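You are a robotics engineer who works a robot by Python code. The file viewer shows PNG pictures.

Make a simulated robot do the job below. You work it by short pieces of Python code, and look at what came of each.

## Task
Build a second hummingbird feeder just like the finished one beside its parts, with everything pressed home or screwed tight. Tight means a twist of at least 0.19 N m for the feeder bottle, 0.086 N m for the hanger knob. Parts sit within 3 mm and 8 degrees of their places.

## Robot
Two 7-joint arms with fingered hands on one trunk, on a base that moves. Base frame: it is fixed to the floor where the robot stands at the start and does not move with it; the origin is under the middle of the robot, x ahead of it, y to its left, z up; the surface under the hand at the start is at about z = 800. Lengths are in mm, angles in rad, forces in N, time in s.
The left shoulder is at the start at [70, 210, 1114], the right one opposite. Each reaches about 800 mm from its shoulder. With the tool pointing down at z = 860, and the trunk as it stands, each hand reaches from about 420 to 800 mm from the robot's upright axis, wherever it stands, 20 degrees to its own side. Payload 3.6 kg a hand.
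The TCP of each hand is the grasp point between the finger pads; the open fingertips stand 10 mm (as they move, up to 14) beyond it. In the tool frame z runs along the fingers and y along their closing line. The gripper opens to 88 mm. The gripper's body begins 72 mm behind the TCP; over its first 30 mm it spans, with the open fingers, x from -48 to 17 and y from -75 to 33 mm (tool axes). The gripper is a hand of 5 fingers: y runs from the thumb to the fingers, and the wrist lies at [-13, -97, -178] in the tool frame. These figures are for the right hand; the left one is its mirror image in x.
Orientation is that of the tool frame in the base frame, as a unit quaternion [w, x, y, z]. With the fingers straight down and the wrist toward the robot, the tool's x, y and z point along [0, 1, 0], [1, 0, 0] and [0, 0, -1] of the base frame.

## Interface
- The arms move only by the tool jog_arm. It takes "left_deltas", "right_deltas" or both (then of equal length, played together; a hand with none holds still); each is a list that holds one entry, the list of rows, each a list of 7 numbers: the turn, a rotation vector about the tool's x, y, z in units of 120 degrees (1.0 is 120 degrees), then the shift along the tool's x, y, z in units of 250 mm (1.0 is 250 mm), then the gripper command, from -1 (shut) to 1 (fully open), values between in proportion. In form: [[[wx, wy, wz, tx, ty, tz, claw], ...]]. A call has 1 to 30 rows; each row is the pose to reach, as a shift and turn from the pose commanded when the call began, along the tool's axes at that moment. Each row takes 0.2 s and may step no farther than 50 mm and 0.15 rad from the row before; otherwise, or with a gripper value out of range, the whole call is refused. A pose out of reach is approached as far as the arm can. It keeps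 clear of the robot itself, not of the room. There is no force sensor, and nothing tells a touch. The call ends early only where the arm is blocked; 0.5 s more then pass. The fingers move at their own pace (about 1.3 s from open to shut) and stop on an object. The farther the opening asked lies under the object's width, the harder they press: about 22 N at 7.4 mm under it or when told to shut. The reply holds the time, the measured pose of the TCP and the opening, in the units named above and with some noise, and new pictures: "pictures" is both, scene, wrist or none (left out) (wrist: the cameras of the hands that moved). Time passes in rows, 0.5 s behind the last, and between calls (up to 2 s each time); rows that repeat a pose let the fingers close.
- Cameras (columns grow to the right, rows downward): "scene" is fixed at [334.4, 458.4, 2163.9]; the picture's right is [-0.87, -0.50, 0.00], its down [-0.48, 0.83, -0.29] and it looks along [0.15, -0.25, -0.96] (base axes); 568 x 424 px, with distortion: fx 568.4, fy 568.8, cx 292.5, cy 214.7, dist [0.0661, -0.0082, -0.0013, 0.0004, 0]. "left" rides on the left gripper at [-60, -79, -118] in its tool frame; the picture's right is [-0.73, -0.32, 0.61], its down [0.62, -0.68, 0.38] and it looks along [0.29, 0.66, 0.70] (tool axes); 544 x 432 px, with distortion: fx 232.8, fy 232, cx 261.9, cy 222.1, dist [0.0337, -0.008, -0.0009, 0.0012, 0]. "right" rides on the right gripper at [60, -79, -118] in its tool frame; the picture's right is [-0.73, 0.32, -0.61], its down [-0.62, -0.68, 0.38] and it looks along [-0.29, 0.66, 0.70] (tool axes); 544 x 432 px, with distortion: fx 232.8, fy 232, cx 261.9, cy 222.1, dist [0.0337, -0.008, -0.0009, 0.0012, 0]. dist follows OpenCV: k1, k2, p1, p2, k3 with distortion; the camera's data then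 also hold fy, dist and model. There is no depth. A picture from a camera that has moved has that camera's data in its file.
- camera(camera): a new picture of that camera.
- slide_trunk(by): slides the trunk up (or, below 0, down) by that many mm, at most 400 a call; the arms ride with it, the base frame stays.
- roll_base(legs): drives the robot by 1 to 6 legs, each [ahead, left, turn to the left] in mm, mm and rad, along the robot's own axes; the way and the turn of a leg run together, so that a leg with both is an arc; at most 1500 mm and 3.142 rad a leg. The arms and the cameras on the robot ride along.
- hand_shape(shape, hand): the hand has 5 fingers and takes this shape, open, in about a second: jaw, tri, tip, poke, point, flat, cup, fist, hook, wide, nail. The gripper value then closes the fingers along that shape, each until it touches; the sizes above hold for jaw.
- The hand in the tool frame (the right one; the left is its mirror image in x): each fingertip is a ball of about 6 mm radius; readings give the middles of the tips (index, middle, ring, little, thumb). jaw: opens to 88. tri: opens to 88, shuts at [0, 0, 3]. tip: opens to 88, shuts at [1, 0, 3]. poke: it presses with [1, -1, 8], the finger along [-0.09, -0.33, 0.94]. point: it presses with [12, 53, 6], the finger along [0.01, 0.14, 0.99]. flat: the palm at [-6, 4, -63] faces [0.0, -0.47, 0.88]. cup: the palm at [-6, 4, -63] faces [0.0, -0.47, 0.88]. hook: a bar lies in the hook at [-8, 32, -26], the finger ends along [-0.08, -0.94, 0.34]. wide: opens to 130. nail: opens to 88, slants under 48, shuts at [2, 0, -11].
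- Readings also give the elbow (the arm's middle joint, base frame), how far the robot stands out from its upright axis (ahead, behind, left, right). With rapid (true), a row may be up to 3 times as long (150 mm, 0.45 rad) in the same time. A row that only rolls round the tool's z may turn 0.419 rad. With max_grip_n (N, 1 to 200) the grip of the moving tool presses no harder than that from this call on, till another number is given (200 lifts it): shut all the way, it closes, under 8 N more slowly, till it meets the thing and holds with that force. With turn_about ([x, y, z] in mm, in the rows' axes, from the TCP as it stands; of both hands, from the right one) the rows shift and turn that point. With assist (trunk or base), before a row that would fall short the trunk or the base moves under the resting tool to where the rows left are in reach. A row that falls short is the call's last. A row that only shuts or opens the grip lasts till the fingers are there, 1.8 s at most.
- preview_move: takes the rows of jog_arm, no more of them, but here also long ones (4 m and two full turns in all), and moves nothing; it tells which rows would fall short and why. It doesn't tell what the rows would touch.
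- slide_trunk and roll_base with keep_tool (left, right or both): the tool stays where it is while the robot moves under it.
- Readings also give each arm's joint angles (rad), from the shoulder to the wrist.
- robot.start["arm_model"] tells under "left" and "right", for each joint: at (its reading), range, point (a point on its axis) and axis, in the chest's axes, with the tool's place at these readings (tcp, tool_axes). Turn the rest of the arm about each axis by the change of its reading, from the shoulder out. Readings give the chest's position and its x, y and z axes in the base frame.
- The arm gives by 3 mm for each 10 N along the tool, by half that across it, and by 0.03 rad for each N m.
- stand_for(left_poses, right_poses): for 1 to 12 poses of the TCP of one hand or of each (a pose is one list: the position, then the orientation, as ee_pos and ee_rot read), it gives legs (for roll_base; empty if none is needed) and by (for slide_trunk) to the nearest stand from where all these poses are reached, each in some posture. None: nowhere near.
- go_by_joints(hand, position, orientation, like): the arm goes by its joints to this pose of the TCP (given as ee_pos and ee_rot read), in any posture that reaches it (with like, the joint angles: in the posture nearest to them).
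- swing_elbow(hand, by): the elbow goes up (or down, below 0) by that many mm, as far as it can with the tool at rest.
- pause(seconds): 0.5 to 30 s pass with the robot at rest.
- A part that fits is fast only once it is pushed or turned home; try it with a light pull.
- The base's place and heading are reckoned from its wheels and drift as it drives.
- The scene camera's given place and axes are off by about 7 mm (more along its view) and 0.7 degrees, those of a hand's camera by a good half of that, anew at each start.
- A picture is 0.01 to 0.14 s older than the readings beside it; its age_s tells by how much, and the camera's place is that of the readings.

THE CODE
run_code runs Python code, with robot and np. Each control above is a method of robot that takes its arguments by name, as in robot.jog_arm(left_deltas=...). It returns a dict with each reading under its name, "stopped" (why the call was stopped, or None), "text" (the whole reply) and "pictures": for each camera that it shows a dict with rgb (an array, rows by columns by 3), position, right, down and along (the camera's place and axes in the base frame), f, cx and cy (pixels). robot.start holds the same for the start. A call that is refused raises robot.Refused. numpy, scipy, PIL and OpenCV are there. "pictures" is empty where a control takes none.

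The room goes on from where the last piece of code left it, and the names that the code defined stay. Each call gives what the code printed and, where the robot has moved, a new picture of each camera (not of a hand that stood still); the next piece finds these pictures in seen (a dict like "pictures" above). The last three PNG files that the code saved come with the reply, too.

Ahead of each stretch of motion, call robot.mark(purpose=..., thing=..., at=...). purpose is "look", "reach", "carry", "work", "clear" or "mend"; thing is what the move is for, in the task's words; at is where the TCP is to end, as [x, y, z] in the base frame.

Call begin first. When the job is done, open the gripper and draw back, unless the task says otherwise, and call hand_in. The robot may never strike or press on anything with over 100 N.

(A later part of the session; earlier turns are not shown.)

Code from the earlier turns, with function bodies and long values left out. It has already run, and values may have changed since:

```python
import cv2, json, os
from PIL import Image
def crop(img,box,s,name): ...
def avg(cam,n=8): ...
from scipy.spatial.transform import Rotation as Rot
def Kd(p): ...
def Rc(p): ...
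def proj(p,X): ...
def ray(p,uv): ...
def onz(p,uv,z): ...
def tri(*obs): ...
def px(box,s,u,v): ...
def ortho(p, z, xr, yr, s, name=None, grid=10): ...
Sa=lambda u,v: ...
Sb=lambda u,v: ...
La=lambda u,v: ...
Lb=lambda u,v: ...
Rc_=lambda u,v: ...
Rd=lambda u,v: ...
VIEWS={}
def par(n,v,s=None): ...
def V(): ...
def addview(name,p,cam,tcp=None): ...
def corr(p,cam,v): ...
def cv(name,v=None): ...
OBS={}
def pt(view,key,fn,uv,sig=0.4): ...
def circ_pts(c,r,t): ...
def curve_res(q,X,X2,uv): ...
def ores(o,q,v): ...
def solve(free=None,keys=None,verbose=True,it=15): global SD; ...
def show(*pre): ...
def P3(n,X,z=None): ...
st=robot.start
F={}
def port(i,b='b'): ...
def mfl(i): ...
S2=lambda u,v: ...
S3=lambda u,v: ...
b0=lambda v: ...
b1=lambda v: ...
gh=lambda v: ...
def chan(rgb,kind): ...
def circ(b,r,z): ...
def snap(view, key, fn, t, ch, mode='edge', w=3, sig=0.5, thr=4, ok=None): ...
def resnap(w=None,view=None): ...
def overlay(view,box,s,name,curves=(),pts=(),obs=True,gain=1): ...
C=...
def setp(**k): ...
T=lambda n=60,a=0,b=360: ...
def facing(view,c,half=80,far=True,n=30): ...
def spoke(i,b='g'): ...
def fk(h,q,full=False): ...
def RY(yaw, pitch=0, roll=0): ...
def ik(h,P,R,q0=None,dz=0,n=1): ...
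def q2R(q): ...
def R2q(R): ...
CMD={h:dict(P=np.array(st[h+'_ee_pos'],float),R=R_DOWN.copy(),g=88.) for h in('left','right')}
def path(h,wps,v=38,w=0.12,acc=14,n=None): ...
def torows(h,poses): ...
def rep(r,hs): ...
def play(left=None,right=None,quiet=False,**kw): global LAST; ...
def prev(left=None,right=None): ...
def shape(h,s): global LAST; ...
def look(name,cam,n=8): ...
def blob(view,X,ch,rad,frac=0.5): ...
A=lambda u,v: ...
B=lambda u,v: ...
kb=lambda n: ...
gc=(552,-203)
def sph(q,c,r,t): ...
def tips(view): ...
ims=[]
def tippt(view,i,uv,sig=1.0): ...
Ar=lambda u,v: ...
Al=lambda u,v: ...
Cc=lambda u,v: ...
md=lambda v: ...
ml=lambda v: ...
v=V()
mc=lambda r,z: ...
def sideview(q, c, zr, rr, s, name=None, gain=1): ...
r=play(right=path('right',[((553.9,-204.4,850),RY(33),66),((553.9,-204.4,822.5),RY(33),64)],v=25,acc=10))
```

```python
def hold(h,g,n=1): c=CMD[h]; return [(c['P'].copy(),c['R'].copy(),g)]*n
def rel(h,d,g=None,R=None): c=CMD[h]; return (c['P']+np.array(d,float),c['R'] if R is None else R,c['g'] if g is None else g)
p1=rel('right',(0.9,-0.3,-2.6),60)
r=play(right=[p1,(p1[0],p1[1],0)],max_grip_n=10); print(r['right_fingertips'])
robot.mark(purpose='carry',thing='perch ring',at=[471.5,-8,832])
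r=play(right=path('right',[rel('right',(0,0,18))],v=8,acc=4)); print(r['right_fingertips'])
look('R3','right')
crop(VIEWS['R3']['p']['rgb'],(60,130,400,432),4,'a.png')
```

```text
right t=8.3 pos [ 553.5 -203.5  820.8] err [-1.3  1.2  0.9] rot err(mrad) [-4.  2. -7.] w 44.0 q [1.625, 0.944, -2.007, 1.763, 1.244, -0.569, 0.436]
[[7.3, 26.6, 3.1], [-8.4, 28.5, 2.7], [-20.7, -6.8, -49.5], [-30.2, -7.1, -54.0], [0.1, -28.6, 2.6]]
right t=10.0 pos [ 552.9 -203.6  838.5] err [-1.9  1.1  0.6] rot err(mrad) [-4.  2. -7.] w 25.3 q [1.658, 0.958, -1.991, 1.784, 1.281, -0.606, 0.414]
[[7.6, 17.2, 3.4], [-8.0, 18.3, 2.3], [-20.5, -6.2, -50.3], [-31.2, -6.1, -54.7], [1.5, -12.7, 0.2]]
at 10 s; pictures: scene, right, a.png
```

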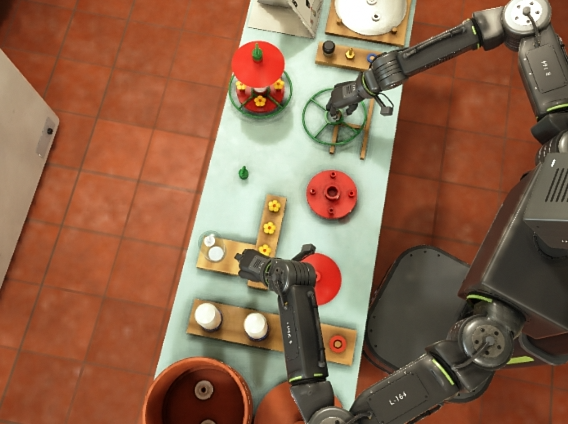

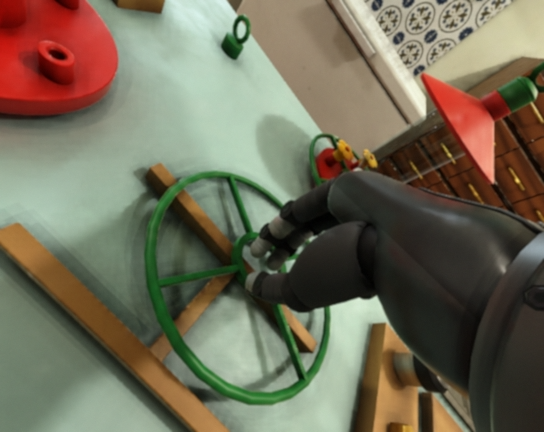

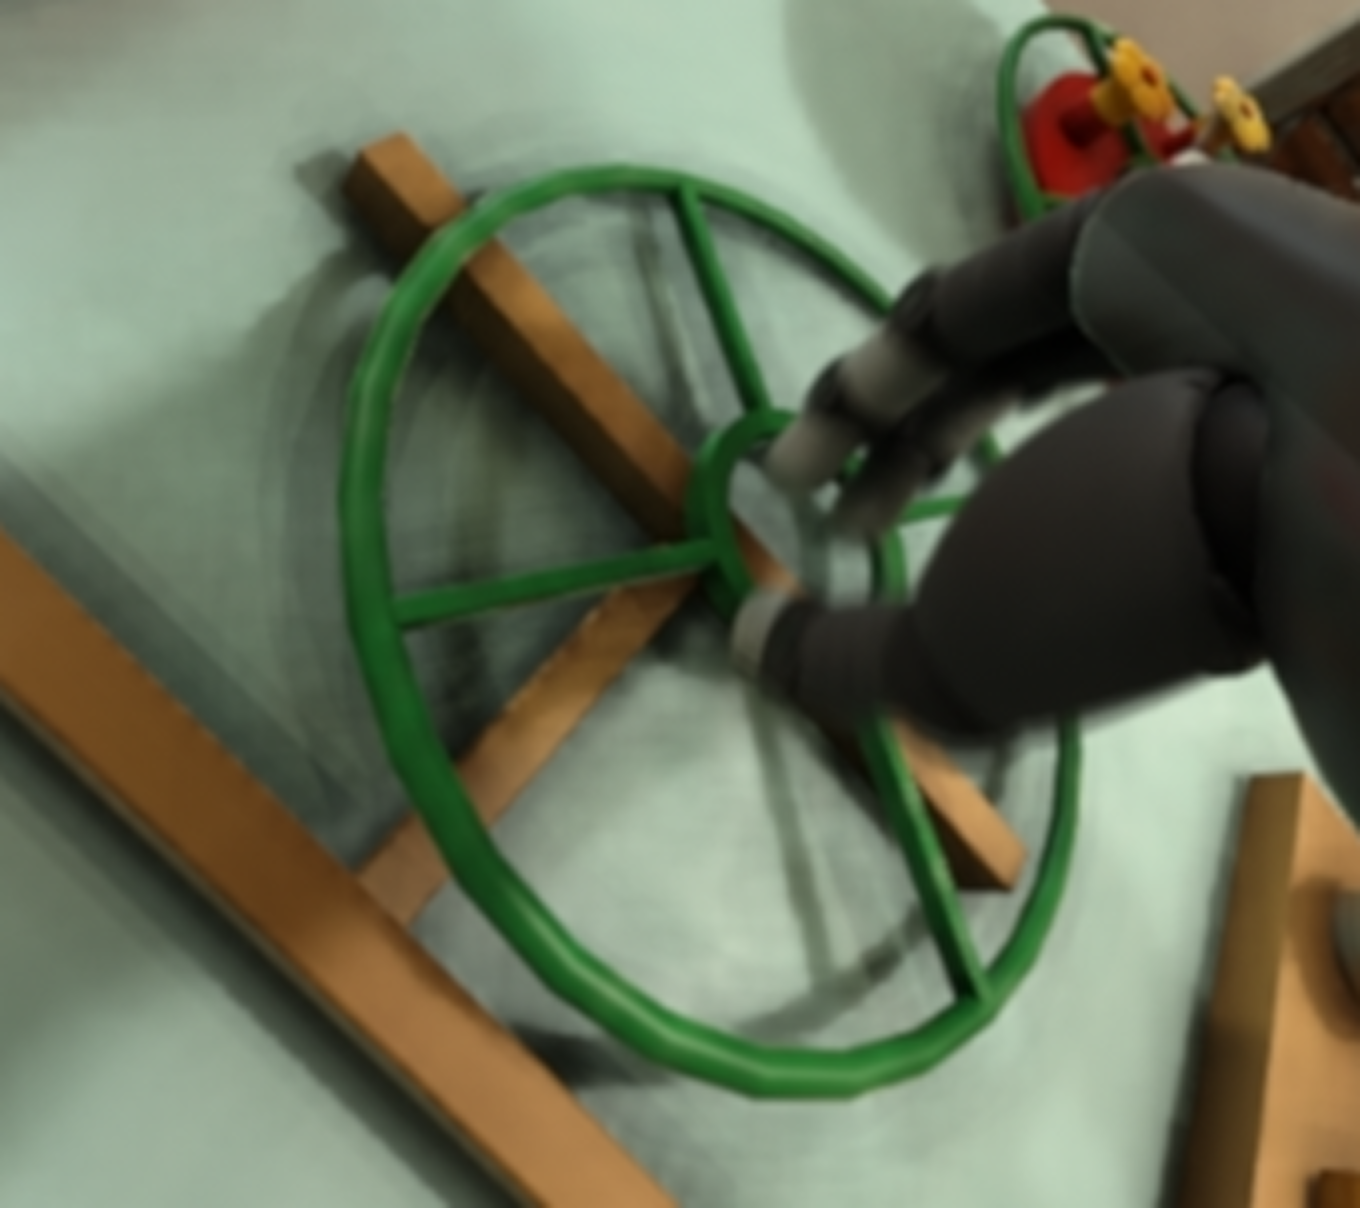

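```python
look('R3','right'); look('S3','scene')
crop(VIEWS['R3']['p']['rgb'],(130,150,350,420),5,'a.png')
crop(VIEWS['S3']['p']['rgb'],(290,70,400,180),9,'b.png')
print(os.listdir('pics')[-10:]); 
crop(seen['right']['rgb'],(130,150,350,420),4,'c.png')
```

```text
['092_right.json', '026_left.png', '035_scene.png', '001_scene.json', '025_right.png', '060_left.png', '000_right.json', '043_scene.png', '061_left.png', '085_scene.json']
at 11 s; pictures: a.png, b.png, c.png
```

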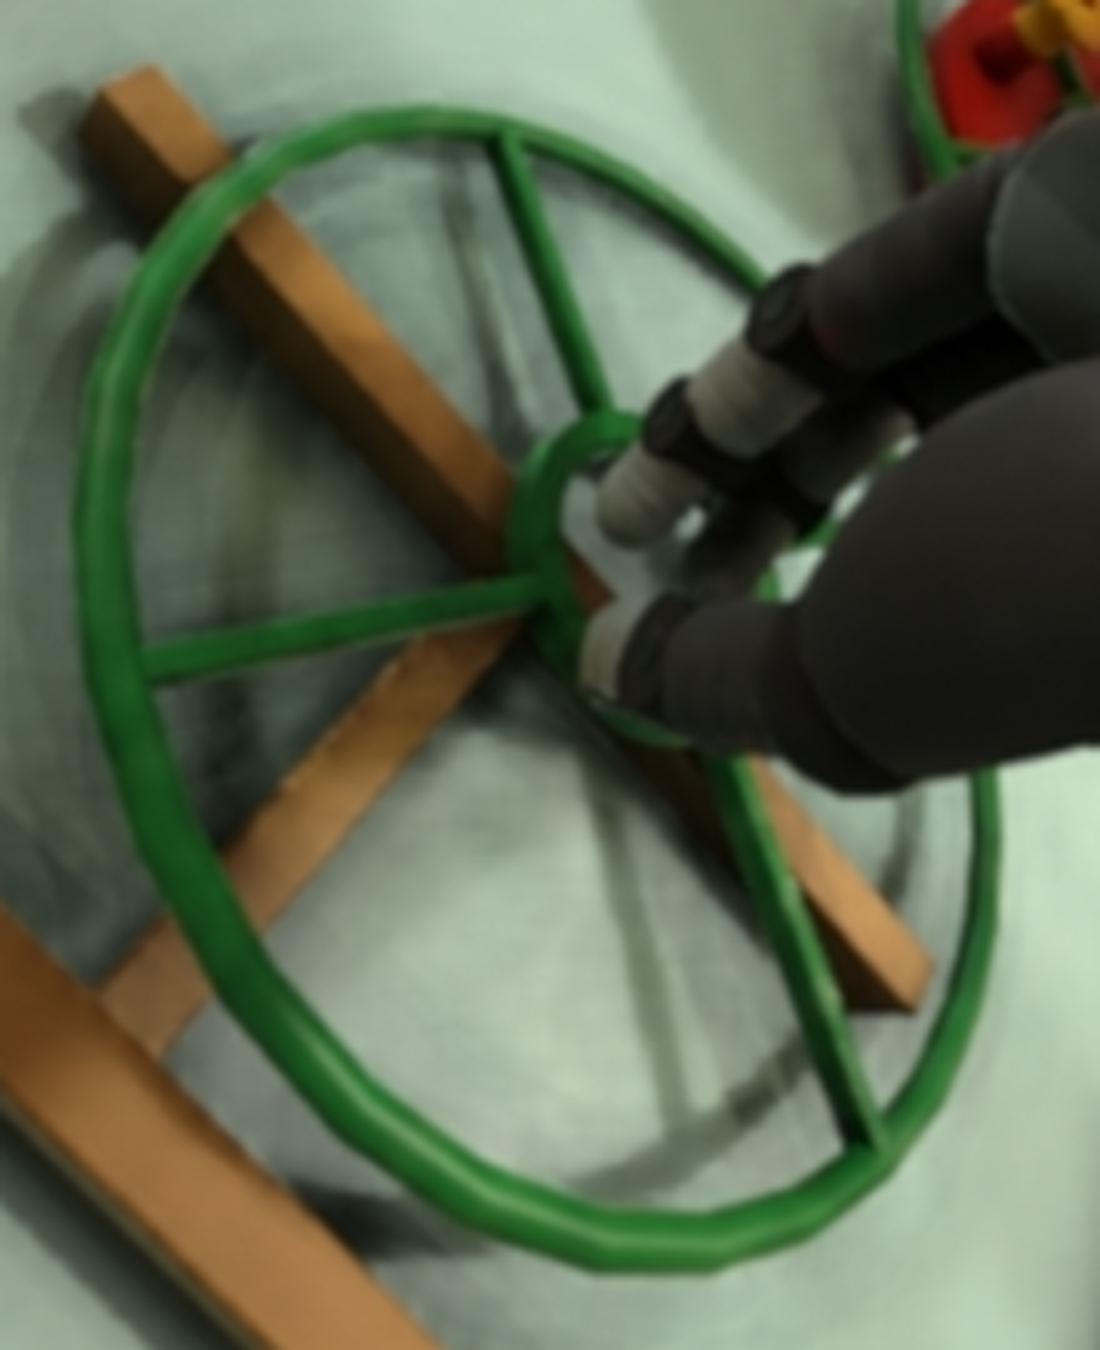

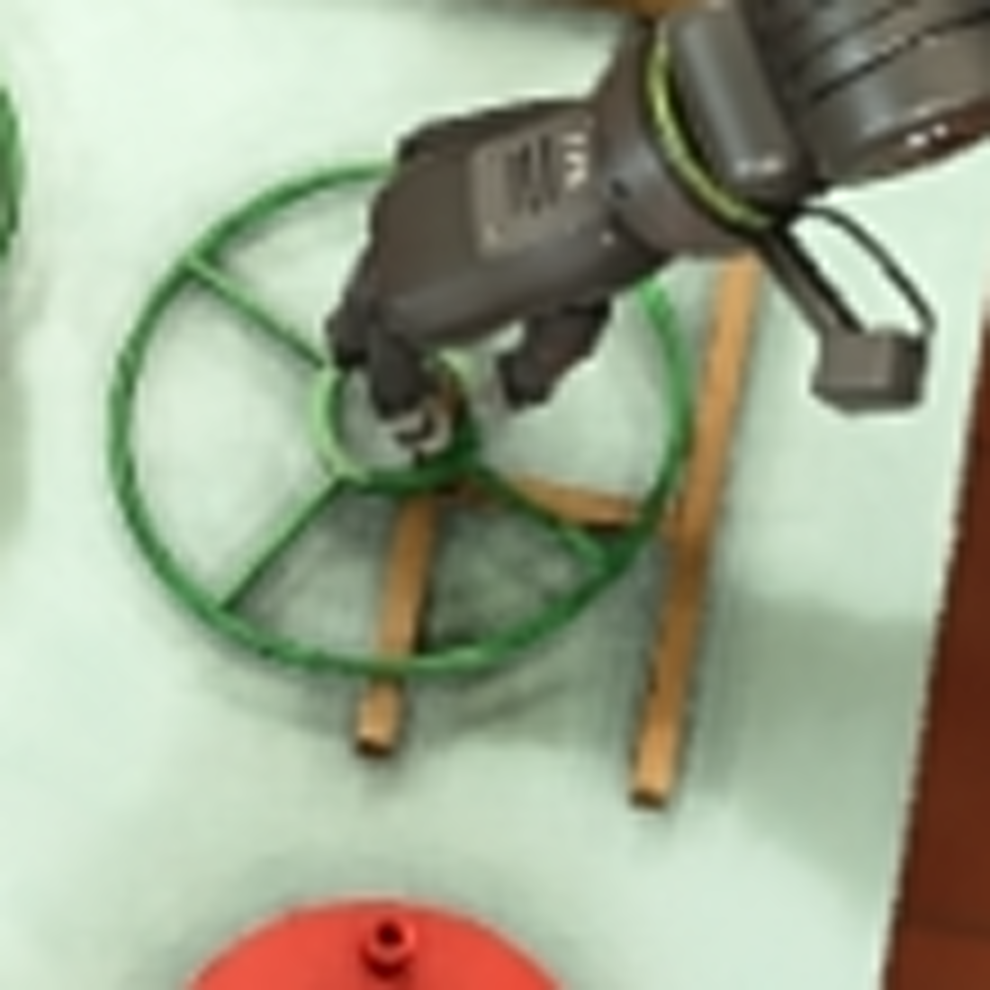

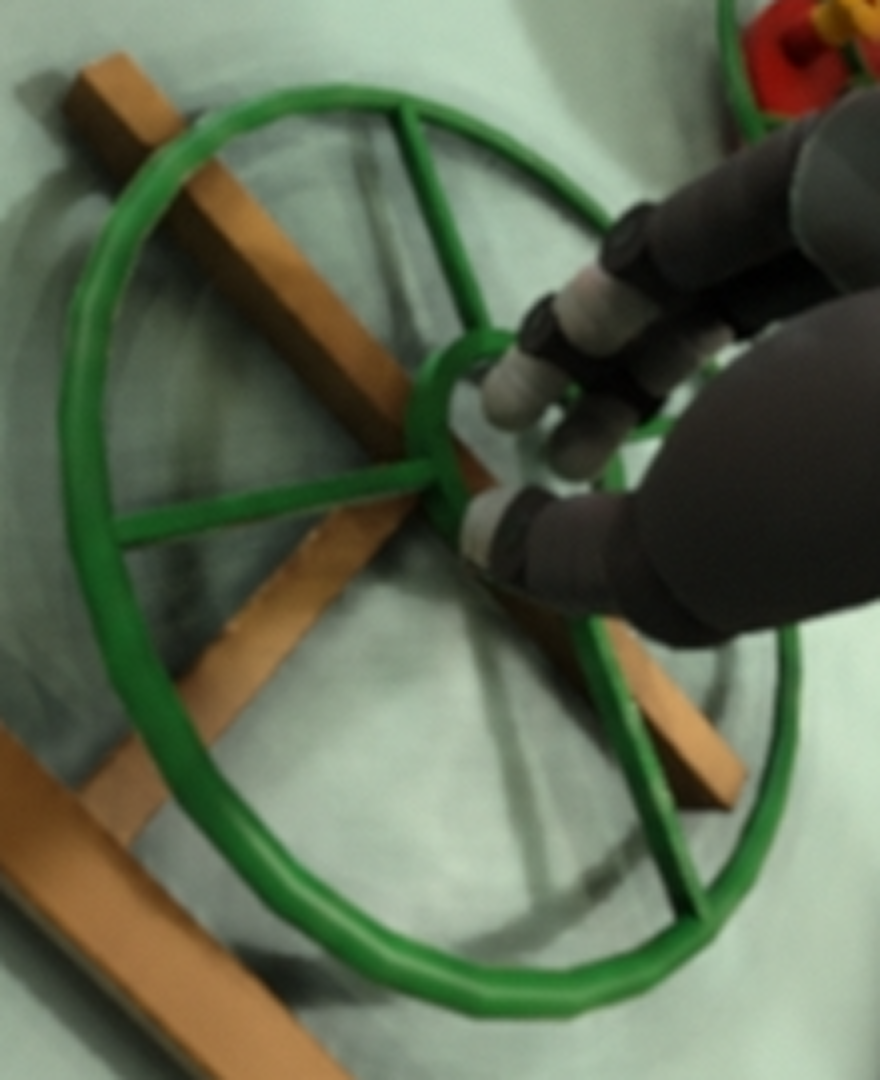

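```python
def totool(view,uv,xplane):
    q=cv(view); rd=VIEWS[view].get('read',st); h=VIEWS[view]['cam']; P=np.array(rd[h+'_ee_pos']); R=q2R(rd[h+'_ee_rot'])
    o=R.T@(q['position']-P); d=R.T@ray(q,uv)[0]; return o+d*(xplane-o[0])/d[0]
A=lambda u,v: px((130,150),5,u,v)
print('open62 index tip,dip,pip',[totool('R2',A(*u),6.6) for u in((700,375),(752,300),(850,235))])
print('shut index tip,dip,pip',[totool('R3',A(*u),6.6) for u in((634,513),(692,435),(795,335))])
print('thumb open62',[totool('R2',A(*u),0) for u in((540,897),(610,895),(800,865))])
print('thumb shut',[totool('R3',A(*u),0) for u in((620,650),(680,665),(850,690))])
# tilted ring model
def ringfr(v,b): return np.array([v[b+'_x'],v[b+'_y'],v[b+'_z']]), Rot.from_rotvec([v[b+'_rx'],v[b+'_ry'],0]).as_matrix()@Rot.from_euler('z',v[b+'_yaw']).as_matrix()
def rcirc(b,r,dz=0):
    def fn(v,t):
        c,R=ringfr(v,b); return c+circ_pts((0,0,dz),v[r] if isinstance(r,str) else r,np.asarray(t,float))@R.T
    return fn
def rspoke(b,i):
    def fn(v,t):
        c,R=ringfr(v,b); return c+np.outer(t,[np.cos(i*np.pi/2),np.sin(i*np.pi/2),0])@R.T
    return fn
def newring(b,c,yaw,rx=0,ry=0):
    for n,x in zip(('x','y','z','yaw','rx','ry'),(*c,yaw,rx,ry)): par(b+'_'+n,x); setp(**{b+'_'+n:x})
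def rj(b,i): return lambda v:rspoke(b,i)(v,[v['d_ringR']])[0]
newring('g3',(568,-195,816),-0.2,-0.05,0.17)
Sx=lambda u,v: px((290,70),9,u,v)
pt('R3','j1',rj('g3',1),A(505,127),1); pt('R3','j2',rj('g3',2),A(115,668),1.5); pt('R3','j3',rj('g3',3),A(885,1160),1.5)
pt('S3','j0',rj('g3',0),Sx(185,257),.7); pt('S3','j1',rj('g3',1),Sx(220,612),.7); pt('S3','j2',rj('g3',2),Sx(615,563),.7)
solve(verbose=3)
for it in range(2):
  for w in('R3','S3'):
    print(snap(w,'ring',rcirc('g3','d_ringR'),T(100),'green','ridge',10 if w=='R3' else 4,thr=2),[snap(w,'sp%d'%i,rspoke('g3',i),np.linspace(34,72,10),'green','ridge',6 if w=='R3' else 3,thr=2) for i in range(4)])
  solve(verbose=2)
show('g3','g_','right','t_','R3')
ov=lambda b:[rcirc(b,'d_ringR'),rcirc(b,'d_hubRo',2),rcirc(b,'d_hubRi',2)]+[rspoke(b,i)(V(),[26,81]) for i in range(4)]
overlay('R3',(130,150,350,420),4,'a.png',ov('g3'))
v=V(); c,R=ringfr(v,'g3'); X=rcirc('g3','d_ringR')(v,T(360)); print('ring z min max',X[:,2].min(),X[:,2].max(),'normal',R[:,2],np.degrees(np.arccos(R[2,2])),'yaw',np.degrees(v['g3_yaw']))
import glob
fs=sorted(glob.glob('pics/*right.json')); print(fs[-30:])
```

```text
open62 index tip,dip,pip [array([ 6.6 , 38.44,  4.18]), array([ 6.6 , 51.77, -2.3 ]), array([  6.6 ,  52.32, -23.29])]
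shut index tip,dip,pip [array([ 6.6 , 12.18,  7.73]), array([ 6.6 , 23.72,  0.4 ]), array([  6.6 ,  34.39, -16.99])]
thumb open62 [array([  0.  , -38.55,   2.66]), array([  0.  , -39.3 , -11.02]), array([  0.  , -38.65, -38.37])]
thumb shut [array([ 0.  , -5.78,  8.87]), array([  0.  , -11.92,  -6.97]), array([ -0.  , -22.13, -37.92])]
79 [3, 10, 10, 10]
83 [10, 10, 10, 0]
   ('R3', 'j3') rms 1.71 [-2.42  0.06]
   ('R3', 'sp3') rms 2.06 10
79 [4, 10, 10, 10]
83 [10, 10, 10, 0]
   ('R3', 'j3') rms 1.81 [-2.56  0.13]
   ('R3', 'sp0') rms 1.25 4
   ('R3', 'sp3') rms 2.06 10
right_tx=-3.7(0.5); right_rx=0.0002(0.0018); right_ty=-1.5(0.5); right_ry=0.0000(0.0018); right_tz=0.5(1.0); right_rz=-0.0088(0.0019); g_x=553.1(0.7); g_y=-204.1(0.5); g_hubz=820.9(0.9); g_z=818.8(0.9); g_yaw=-0.4142(0.0026); t_z=801.2(1.1); R3_ntx=0.4(0.2); R3_nrx=0.0(0.0015); R3_nty=-0.3(0.3); R3_nry=0.0(0.0015); R3_ntz=0.2(0.3); R3_nrz=0.0(0.0014); g3_x=571.3(0.7); g3_y=-200.8(0.5); g3_z=817.5(0.9); g3_yaw=-0.2146(0.0032); g3_rx=-0.0493(0.0024); g3_ry=0.1435(0.0027)
ring z min max 805.2069825176857 829.8459460271285 normal [0.14 0.05 0.99] 8.692174854736953 yaw -12.293596618469808
['pics/056_right.json', 'pics/057_right.json', 'pics/058_right.json', 'pics/075_right.json', 'pics/077_right.json', 'pics/078_right.json', 'pics/079_right.json', 'pics/080_right.json', 'pics/081_right.json', 'pics/082_right.json', 'pics/083_right.json', 'pics/084_right.json', 'pics/085_right.json', 'pics/088_right.json', 'pics/089_right.json', 'pics/090_right.json', 'pics/091_right.json', 'pics/092_right.json', 'pics/093_right.json', 'pics/094_right.json', 'pics/095_right.json', 'pics/096_right.json', 'pics/097_right.json', 'pics/098_right.json', 'pics/099_right.json', 'pics/100_right.json', 'pics/101_right.json', 'pics/102_right.json',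 'pics/103_right.json', 'pics/104_right.json']
at 11 s; pictures: a.png
```

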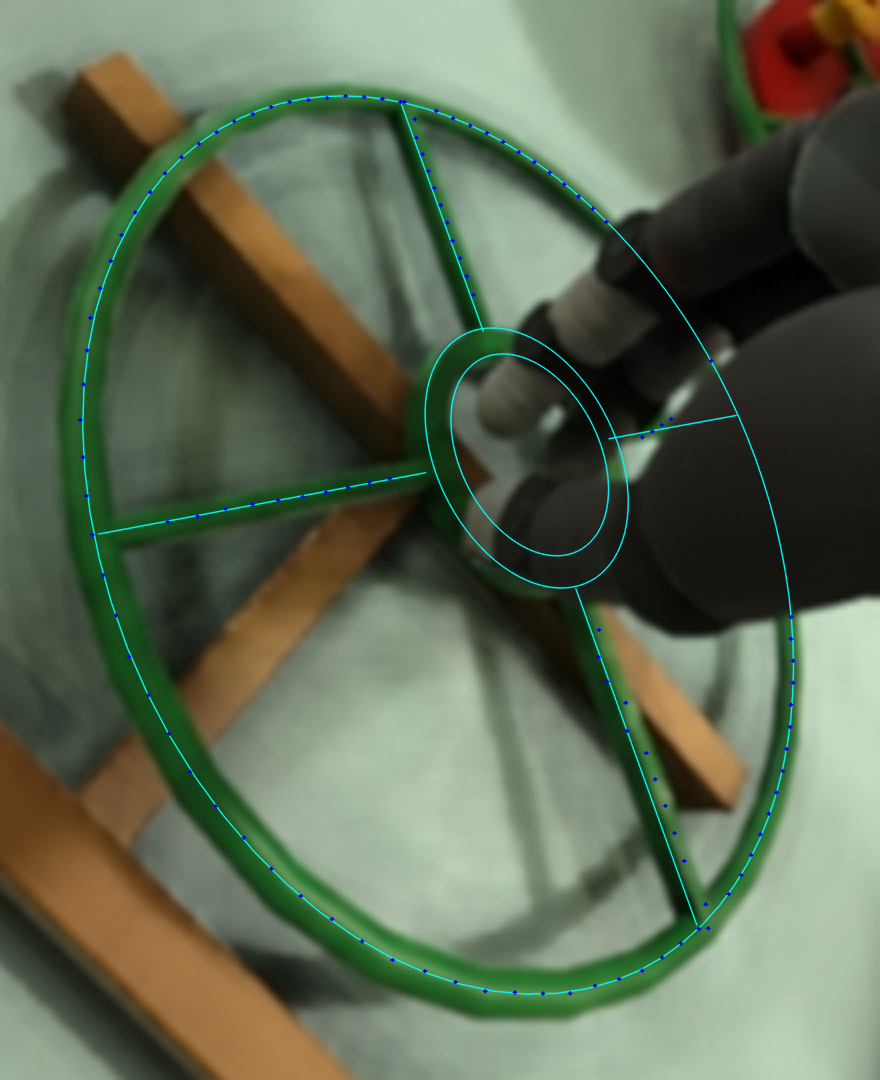

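```python
for k in [('R3','j3'),('R3','sp0'),('R3','sp3')]: OBS.pop(k)
solve(verbose=2)
BIAS=dict(right=[np.array([-1.7,0.9,1.0]),np.array([-4,2,-6])*1e-3],left=[np.array([-1.5,-0.8,0.7]),np.array([1,1,1])*1e-3])
def W(h,P,R,g=None): return (np.array(P,float)-BIAS[h][0],Rot.from_rotvec(-BIAS[h][1]).as_matrix()@R,g)
v=V(); c,Rg=ringfr(v,'g3'); nrm=Rg[:,2]
Rgr=Rg@RY(45-9); Pg=c+2.3*nrm; print(Pg)
robot.mark(purpose='mend',thing='perch ring',at=Pg.tolist())
a=[(P,R,64) for P,R,g in path('right',[W('right',Pg+19*nrm,Rgr)],n=6)]
sv=CMD['right']; CMD['right']=dict(P=a[-1][0],R=a[-1][1],g=64); b=path('right',[W('right',Pg,Rgr)],n=4); CMD['right']=sv
r=play(right=a+b,max_grip_n=4); print(r['right_fingertips'])
look('R4','right')
snap('R4','ring',rcirc('g3','d_ringR'),T(100),'green','ridge',10,thr=2); solve(verbose=2); show('g3','right','R4')
overlay('R4',(200,170,330,370),6,'a.png',ov('g3')+[sph(cv('R4'),c,5.5,T(40)) for c in tips('R4')[[0,1,4]]],gain=1.3,obs=False)
c,Rg=ringfr(V(),'g3'); print((tips('R4')[[0,1,4]]-c)@Rg)
```

```text
[ 571.63 -200.68  819.76]
right t=13.2 pos [ 572.2 -200.2  820. ] err [-1.13  1.38  1.24] rot err(mrad) [-0.  1.  1.] w 64.1 q [1.628, 0.819, -1.983, 1.62, 1.354, -0.738, 0.513]
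[[8.1, 37.6, 4.3], [-6.8, 38.4, 3.3], [-20.6, -6.1, -47.2], [-30.9, -6.5, -51.5], [0.9, -39.7, 2.3]]
right_tx=-3.8(0.5); right_rx=0.0004(0.0018); right_ty=-1.6(0.5); right_ry=-0.0003(0.0017); right_tz=0.4(0.9); right_rz=-0.0087(0.0019); g3_x=571.3(0.7); g3_y=-200.9(0.4); g3_z=817.7(0.9); g3_yaw=-0.2156(0.0032); g3_rx=-0.0495(0.0020); g3_ry=0.1434(0.0023); R4_ntx=-0.1(0.2); R4_nrx=0.0(0.0013); R4_nty=0.3(0.2); R4_nry=-0.0(0.0014); R4_ntz=-0.2(0.3); R4_nrz=-0.0(0.0015)
[[ 25.9   29.58  -1.73]
 [ 35.38  18.06  -0.77]
 [-32.03 -22.11   0.05]]
at 13 s; pictures: scene, right, a.png
```

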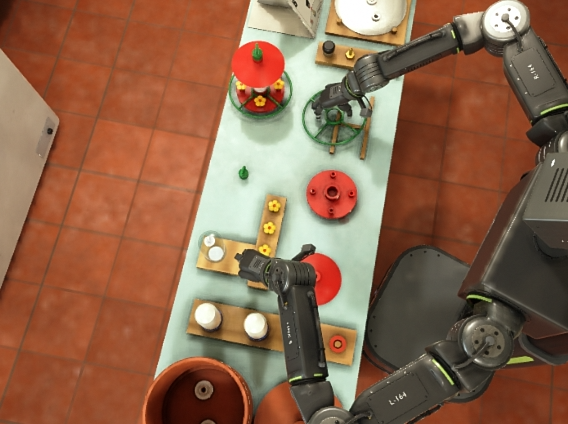

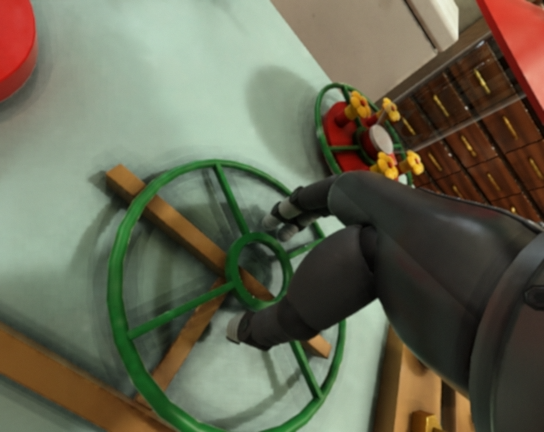

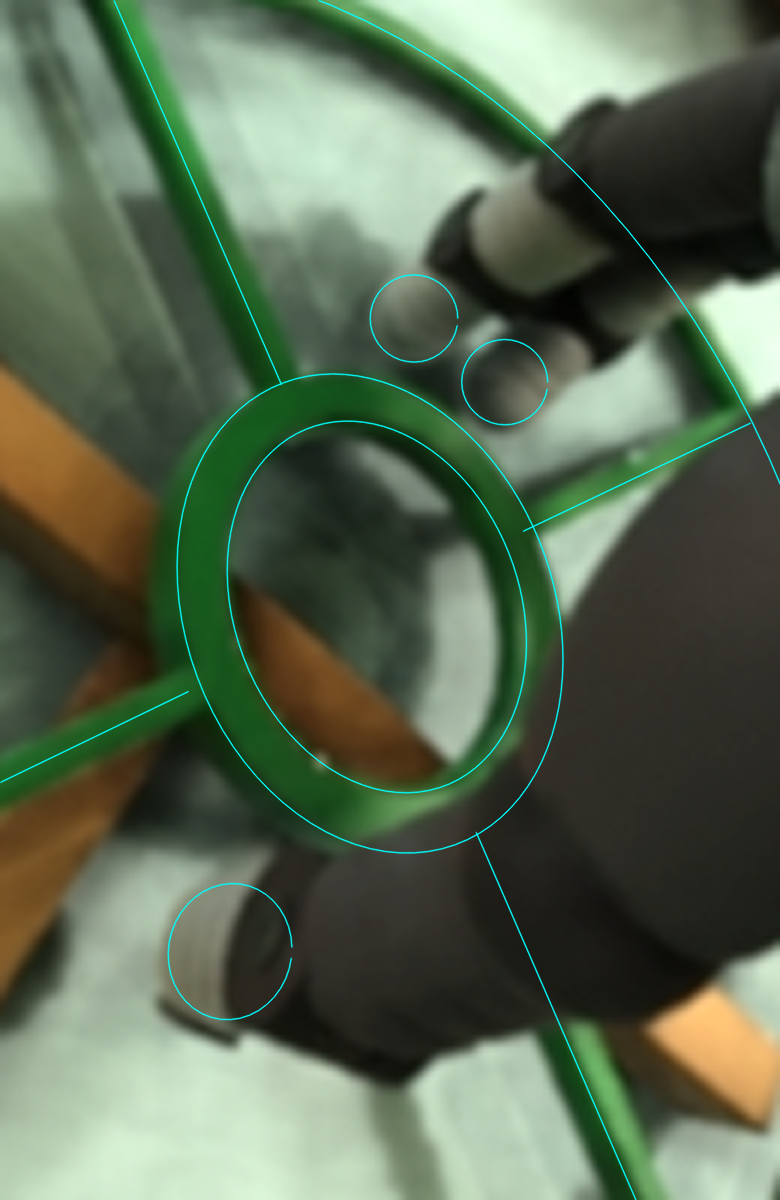

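```python
r=play(right=hold('right',46,3),max_grip_n=4); print(r['right_fingertips'])
look('R5','right')
newring('g5',(571.3,-200.9,817.7),-0.2156,-0.0495,0.1434)
def fitring(w,b,ww=8,verbose=2):
    for it in range(2):
        n=[snap(w,'ring',rcirc(b,'d_ringR'),T(100),'green','ridge',ww+2,thr=2)]+[snap(w,'sp%d'%i,rspoke(b,i),np.linspace(34,72,10),'green','ridge',ww,thr=2) for i in (1,2)]
        solve(free=lambda n:n.startswith(b),keys=lambda k:k[0]==w,verbose=False)
    rd=VIEWS[w]['read']; P=np.array(rd['right_ee_pos']); R=q2R(rd['right_ee_rot']); c,Rg=ringfr(V(),b)
    print(n,'centre',c,'in tool',R.T@(c-P),'normal in tool',R.T@Rg[:,2],'normal',Rg[:,2],'yaw',np.degrees(V()[b+'_yaw'])); print((tips(w)[[0,1,4]]-c)@Rg)
fitring('R5','g5')
overlay('R5',(200,170,330,370),6,'a.png',ov('g5')+[sph(cv('R5'),c,5.5,T(40)) for c in tips('R5')[[0,1,4]]],gain=1.3,obs=False)
```

```text
right t=16.1 pos [ 572.4 -200.7  819.6] err [-0.93  0.88  0.84] rot err(mrad) [-0.  1.  1.] w 46.8 q [1.628, 0.819, -1.983, 1.618, 1.356, -0.738, 0.511]
[[6.6, 29.8, 2.4], [-8.4, 29.7, 2.6], [-21.4, -5.2, -50.4], [-29.6, -5.7, -55.5], [0.8, -30.8, 2.2]]
[66, 10, 10] centre [ 571.84 -201.06  818.04] in tool [-0.13 -0.42  1.64] normal in tool [ 0. -0. -1.] normal [0.14 0.05 0.99] yaw -13.390074098832935
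[[ 19.9   23.72  -0.76]
 [ 28.94  11.75  -0.98]
 [-24.68 -17.74  -0.55]]
at 16 s; pictures: scene, right, a.png
```

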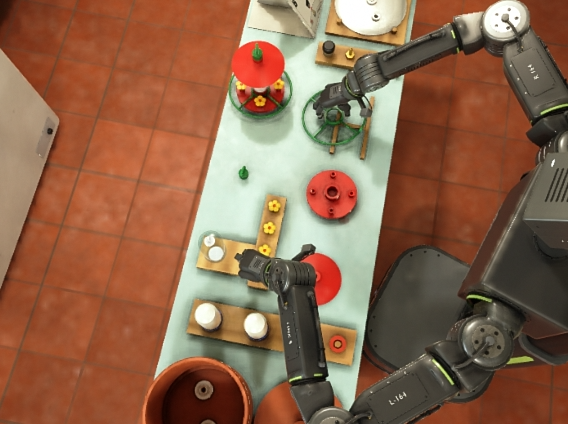

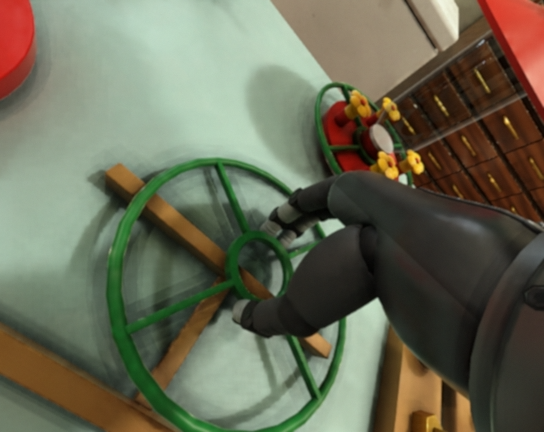

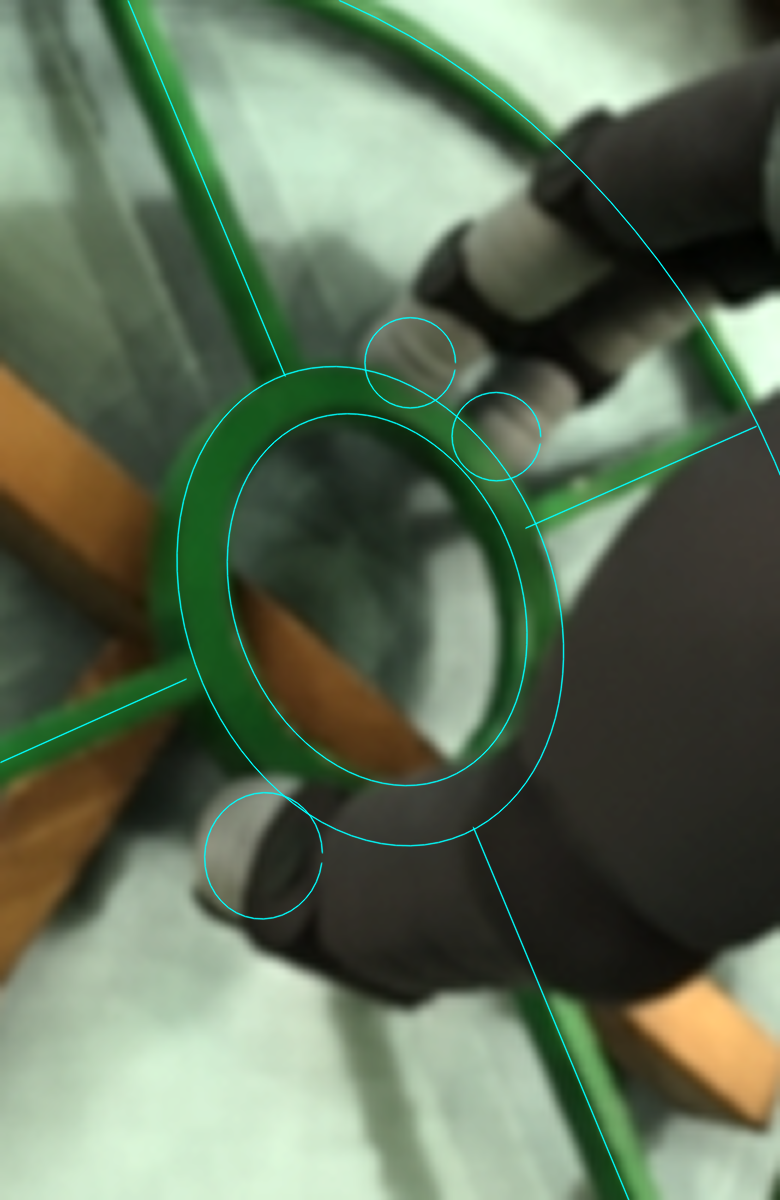

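```python
robot.mark(purpose='carry',thing='perch ring',at=[471.5,-8,832])
Rl=RY(22.6)
r=play(right=path('right',[rel('right',(1,0,12)),W('right',(570,-197,862),Rl)],v=10,w=0.05,acc=4)); print(r['right_fingertips'])
look('R6','right')
newring('g6',np.array(r['right_ee_pos'])-[0,0,1.6],np.radians(-13.4))
fitring('R6','g6')
overlay('R6',(60,130,380,432),4,'a.png',ov('g6'),obs=False)
```

```text
right t=18.0 pos [ 570.7 -197.9  862. ] err [-1.  0.  1.] rot err(mrad) [-5.  5.  1.] w 46.7 q [1.724, 0.913, -1.993, 1.784, 1.187, -0.703, 0.689]
[[6.6, 29.8, 2.4], [-7.5, 29.8, 4.0], [-21.4, -5.2, -50.4], [-30.8, -6.0, -55.2], [-0.1, -29.3, 3.0]]
[65, 10, 10] centre [ 571.21 -196.89  859.52] in tool [0.73 0.87 2.48] normal in tool [-0.05 -0.01 -1.  ] normal [ 0.01 -0.05  1.  ] yaw -12.366319405646838
[[ 20.2   21.52  -0.65]
 [ 28.38   9.96  -1.55]
 [-24.12 -18.15  -0.03]]
at 18 s; pictures: scene, right, a.png
```

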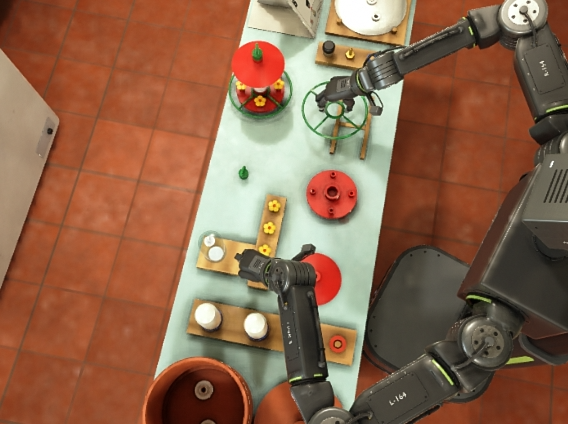

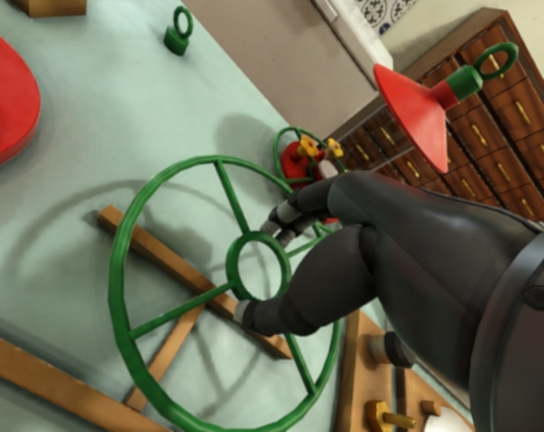

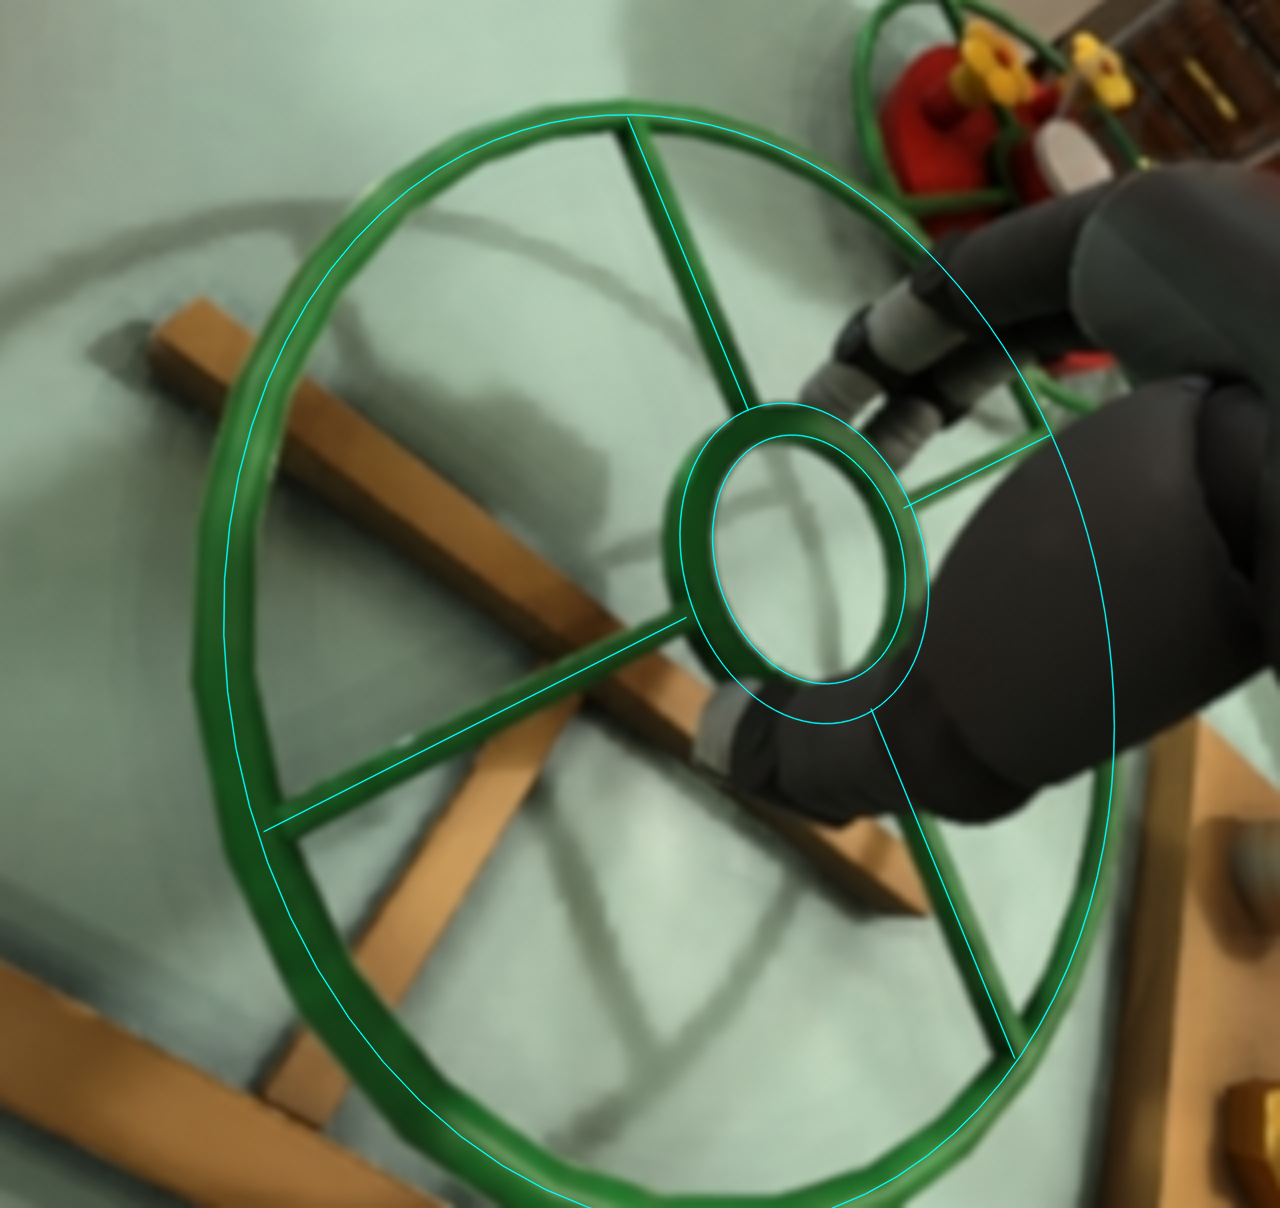

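```python
def inhand(view,b):
    rd=VIEWS[view]['read']; h=VIEWS[view]['cam']; P=np.array(rd[h+'_ee_pos']); R=q2R(rd[h+'_ee_rot']); c,Rg=ringfr(V(),b); return R.T@(c-P),R.T@Rg
def place(ih,c,Rg): R=Rg@ih[1].T; return np.array(c,float)-R@ih[0],R
RZ=lambda a: Rot.from_euler('z',a).as_matrix()
ih=inhand('R6','g6'); v=V(); print(v['b_x'],v['b_y'])
P,R=place(ih,(v['b_x'],v['b_y'],849),RZ(v['b_yaw']-np.pi/4))
r=play(right=path('right',[W('right',P+[8,-16,12],R),W('right',P,R)],v=30,acc=9))
look('R7','right'); look('S7','scene')
newring('g7',(v['b_x'],v['b_y'],849),v['b_yaw']-np.pi/4)
fitring('R7','g7')
overlay('R7',(130,150,370,420),5,'a.png',ov('g7')+[C[k] for k in C if k[:2] in('po','pi','co','ri') and k!='ring'],obs=False,gain=1.3)
```

```text
471.4050608885719 -7.8804175587633525
right t=21.0 pos [472.2  -8.8 850.7] err [-0.28  0.8   0.18] rot err(mrad) [-2.  3.  6.] w 47.0 q [1.62, 0.459, -1.885, 2.044, 0.81, -1.218, 1.492]
[64, 10, 10] centre [474.1   -6.57 849.01] in tool [1.65 2.49 1.58] normal in tool [-0.02 -0.02 -1.  ] normal [-0.01  0.02  1.  ] yaw -19.444189595631286
[[ 18.98  20.2   -1.53]
 [ 27.02   9.34  -1.96]
 [-24.84 -19.76  -1.09]]
at 21 s; pictures: scene, right, a.png
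```

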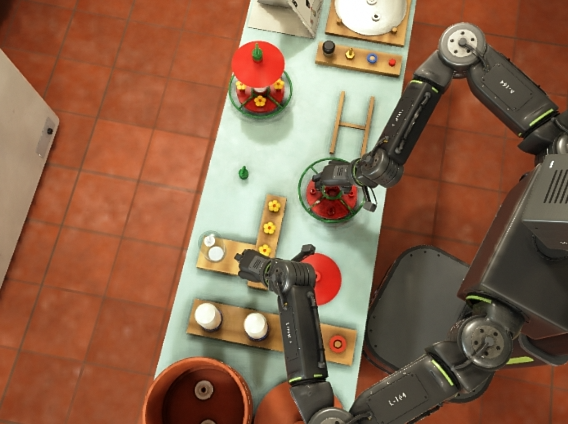

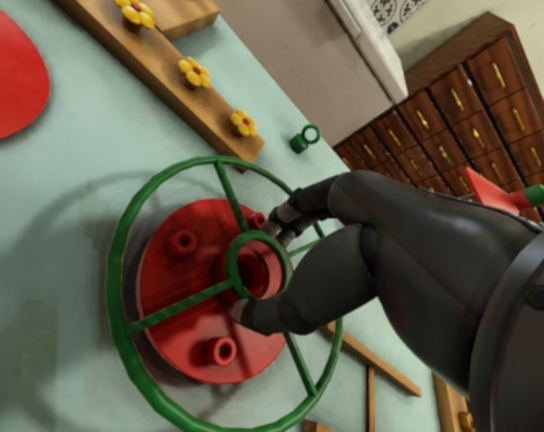

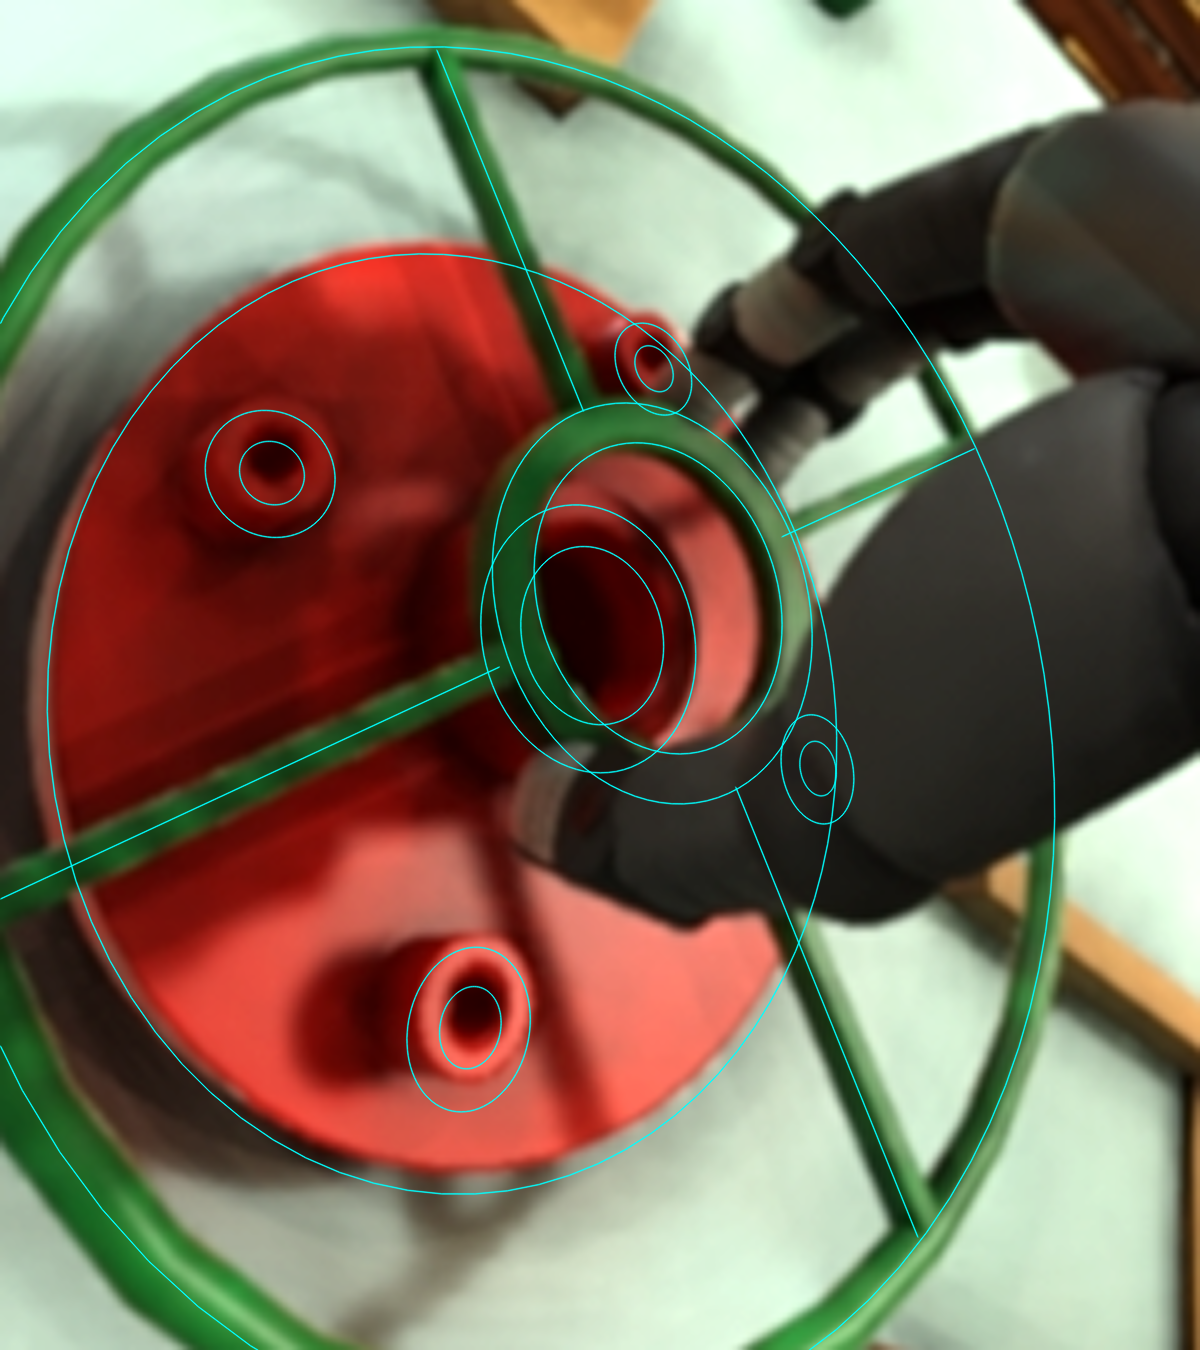

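```python
def mount(view):
    w=VIEWS[view]; rd=w.get('read',st); h=w['cam']; P=np.array(rd[h+'_ee_pos']); R=q2R(rd[h+'_ee_rot']); return R.T@(w['p']['position']-P), Rc(w['p'])@R
for w in VIEWS:
    if w[0] in'RL': t,M=mount(w); print(w,t,np.round(Rot.from_matrix(M).as_rotvec(),4).tolist(),VIEWS[w]['p']['age_s'])
for i in range(3):
    p=robot.camera(camera='right')['pictures']['right']; print(p['position'],np.round(p['along'],4).tolist(),p['age_s'])
print(VIEWS['R7']['p']['position'],seen['right']['position'])
print(open(sorted(glob.glob('pics/*right.json'))[-1]).read()); print(open('now.json').read()[:1500])
```

```text
L0 [ -60.09  -78.89 -117.4 ] [0.6864, 0.7955, 2.3734] 0.03
R0 [  58.83  -78.57 -117.67] [0.6852, -0.7953, -2.3762] 0.022
R1 [  59.52  -78.35 -117.86] [0.6852, -0.7948, -2.3749] 0.047
L1 [ -59.12  -79.05 -117.57] [0.6838, 0.7985, 2.3757] 0.021
R2 [  58.62  -78.27 -117.74] [0.6833, -0.7954, -2.3724] 0.05
R3 [  59.66  -78.79 -117.24] [0.6845, -0.7965, -2.3717] 0.04
R4 [  59.03  -79.23 -117.36] [0.6858, -0.7965, -2.3778] 0.044
R5 [  58.99  -79.15 -117.47] [0.6854, -0.7963, -2.3779] 0.032
R6 [  59.76  -78.51 -117.35] [0.6856, -0.7992, -2.3766] 0.052
R7 [  60.03  -76.59 -118.13] [0.6844, -0.7976, -2.3746] 0.05
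[381.5  31.8 967.1] [0.7124, -0.1159, -0.6922] 0.05
[381.5  31.8 967.1] [0.7124, -0.1159, -0.6922] 0.05
[381.5  31.8 967.1] [0.7124, -0.1159, -0.6922] 0.05
[381.5  31.8 967.1] [381.5  31.8 967.1]
{"position": [381.5, 31.8, 967.1], "right": [0.5236, -0.569, 0.6342], "down": [-0.4673, -0.8142, -0.3446], "along": [0.7124, -0.1159, -0.6922], "f": 232.8, "cx": 261.9, "cy": 222.1, "fy": 232.0, "dist": [0.0337, -0.008, -0.0009, 0.0012, 0], "model": "radial", "age_s": 0.05}
{"scene": "pics/160_scene", "right": "pics/160_right", "left": "pics/160_left"}
at 21 s; pictures: none, as the robot has not moved
```

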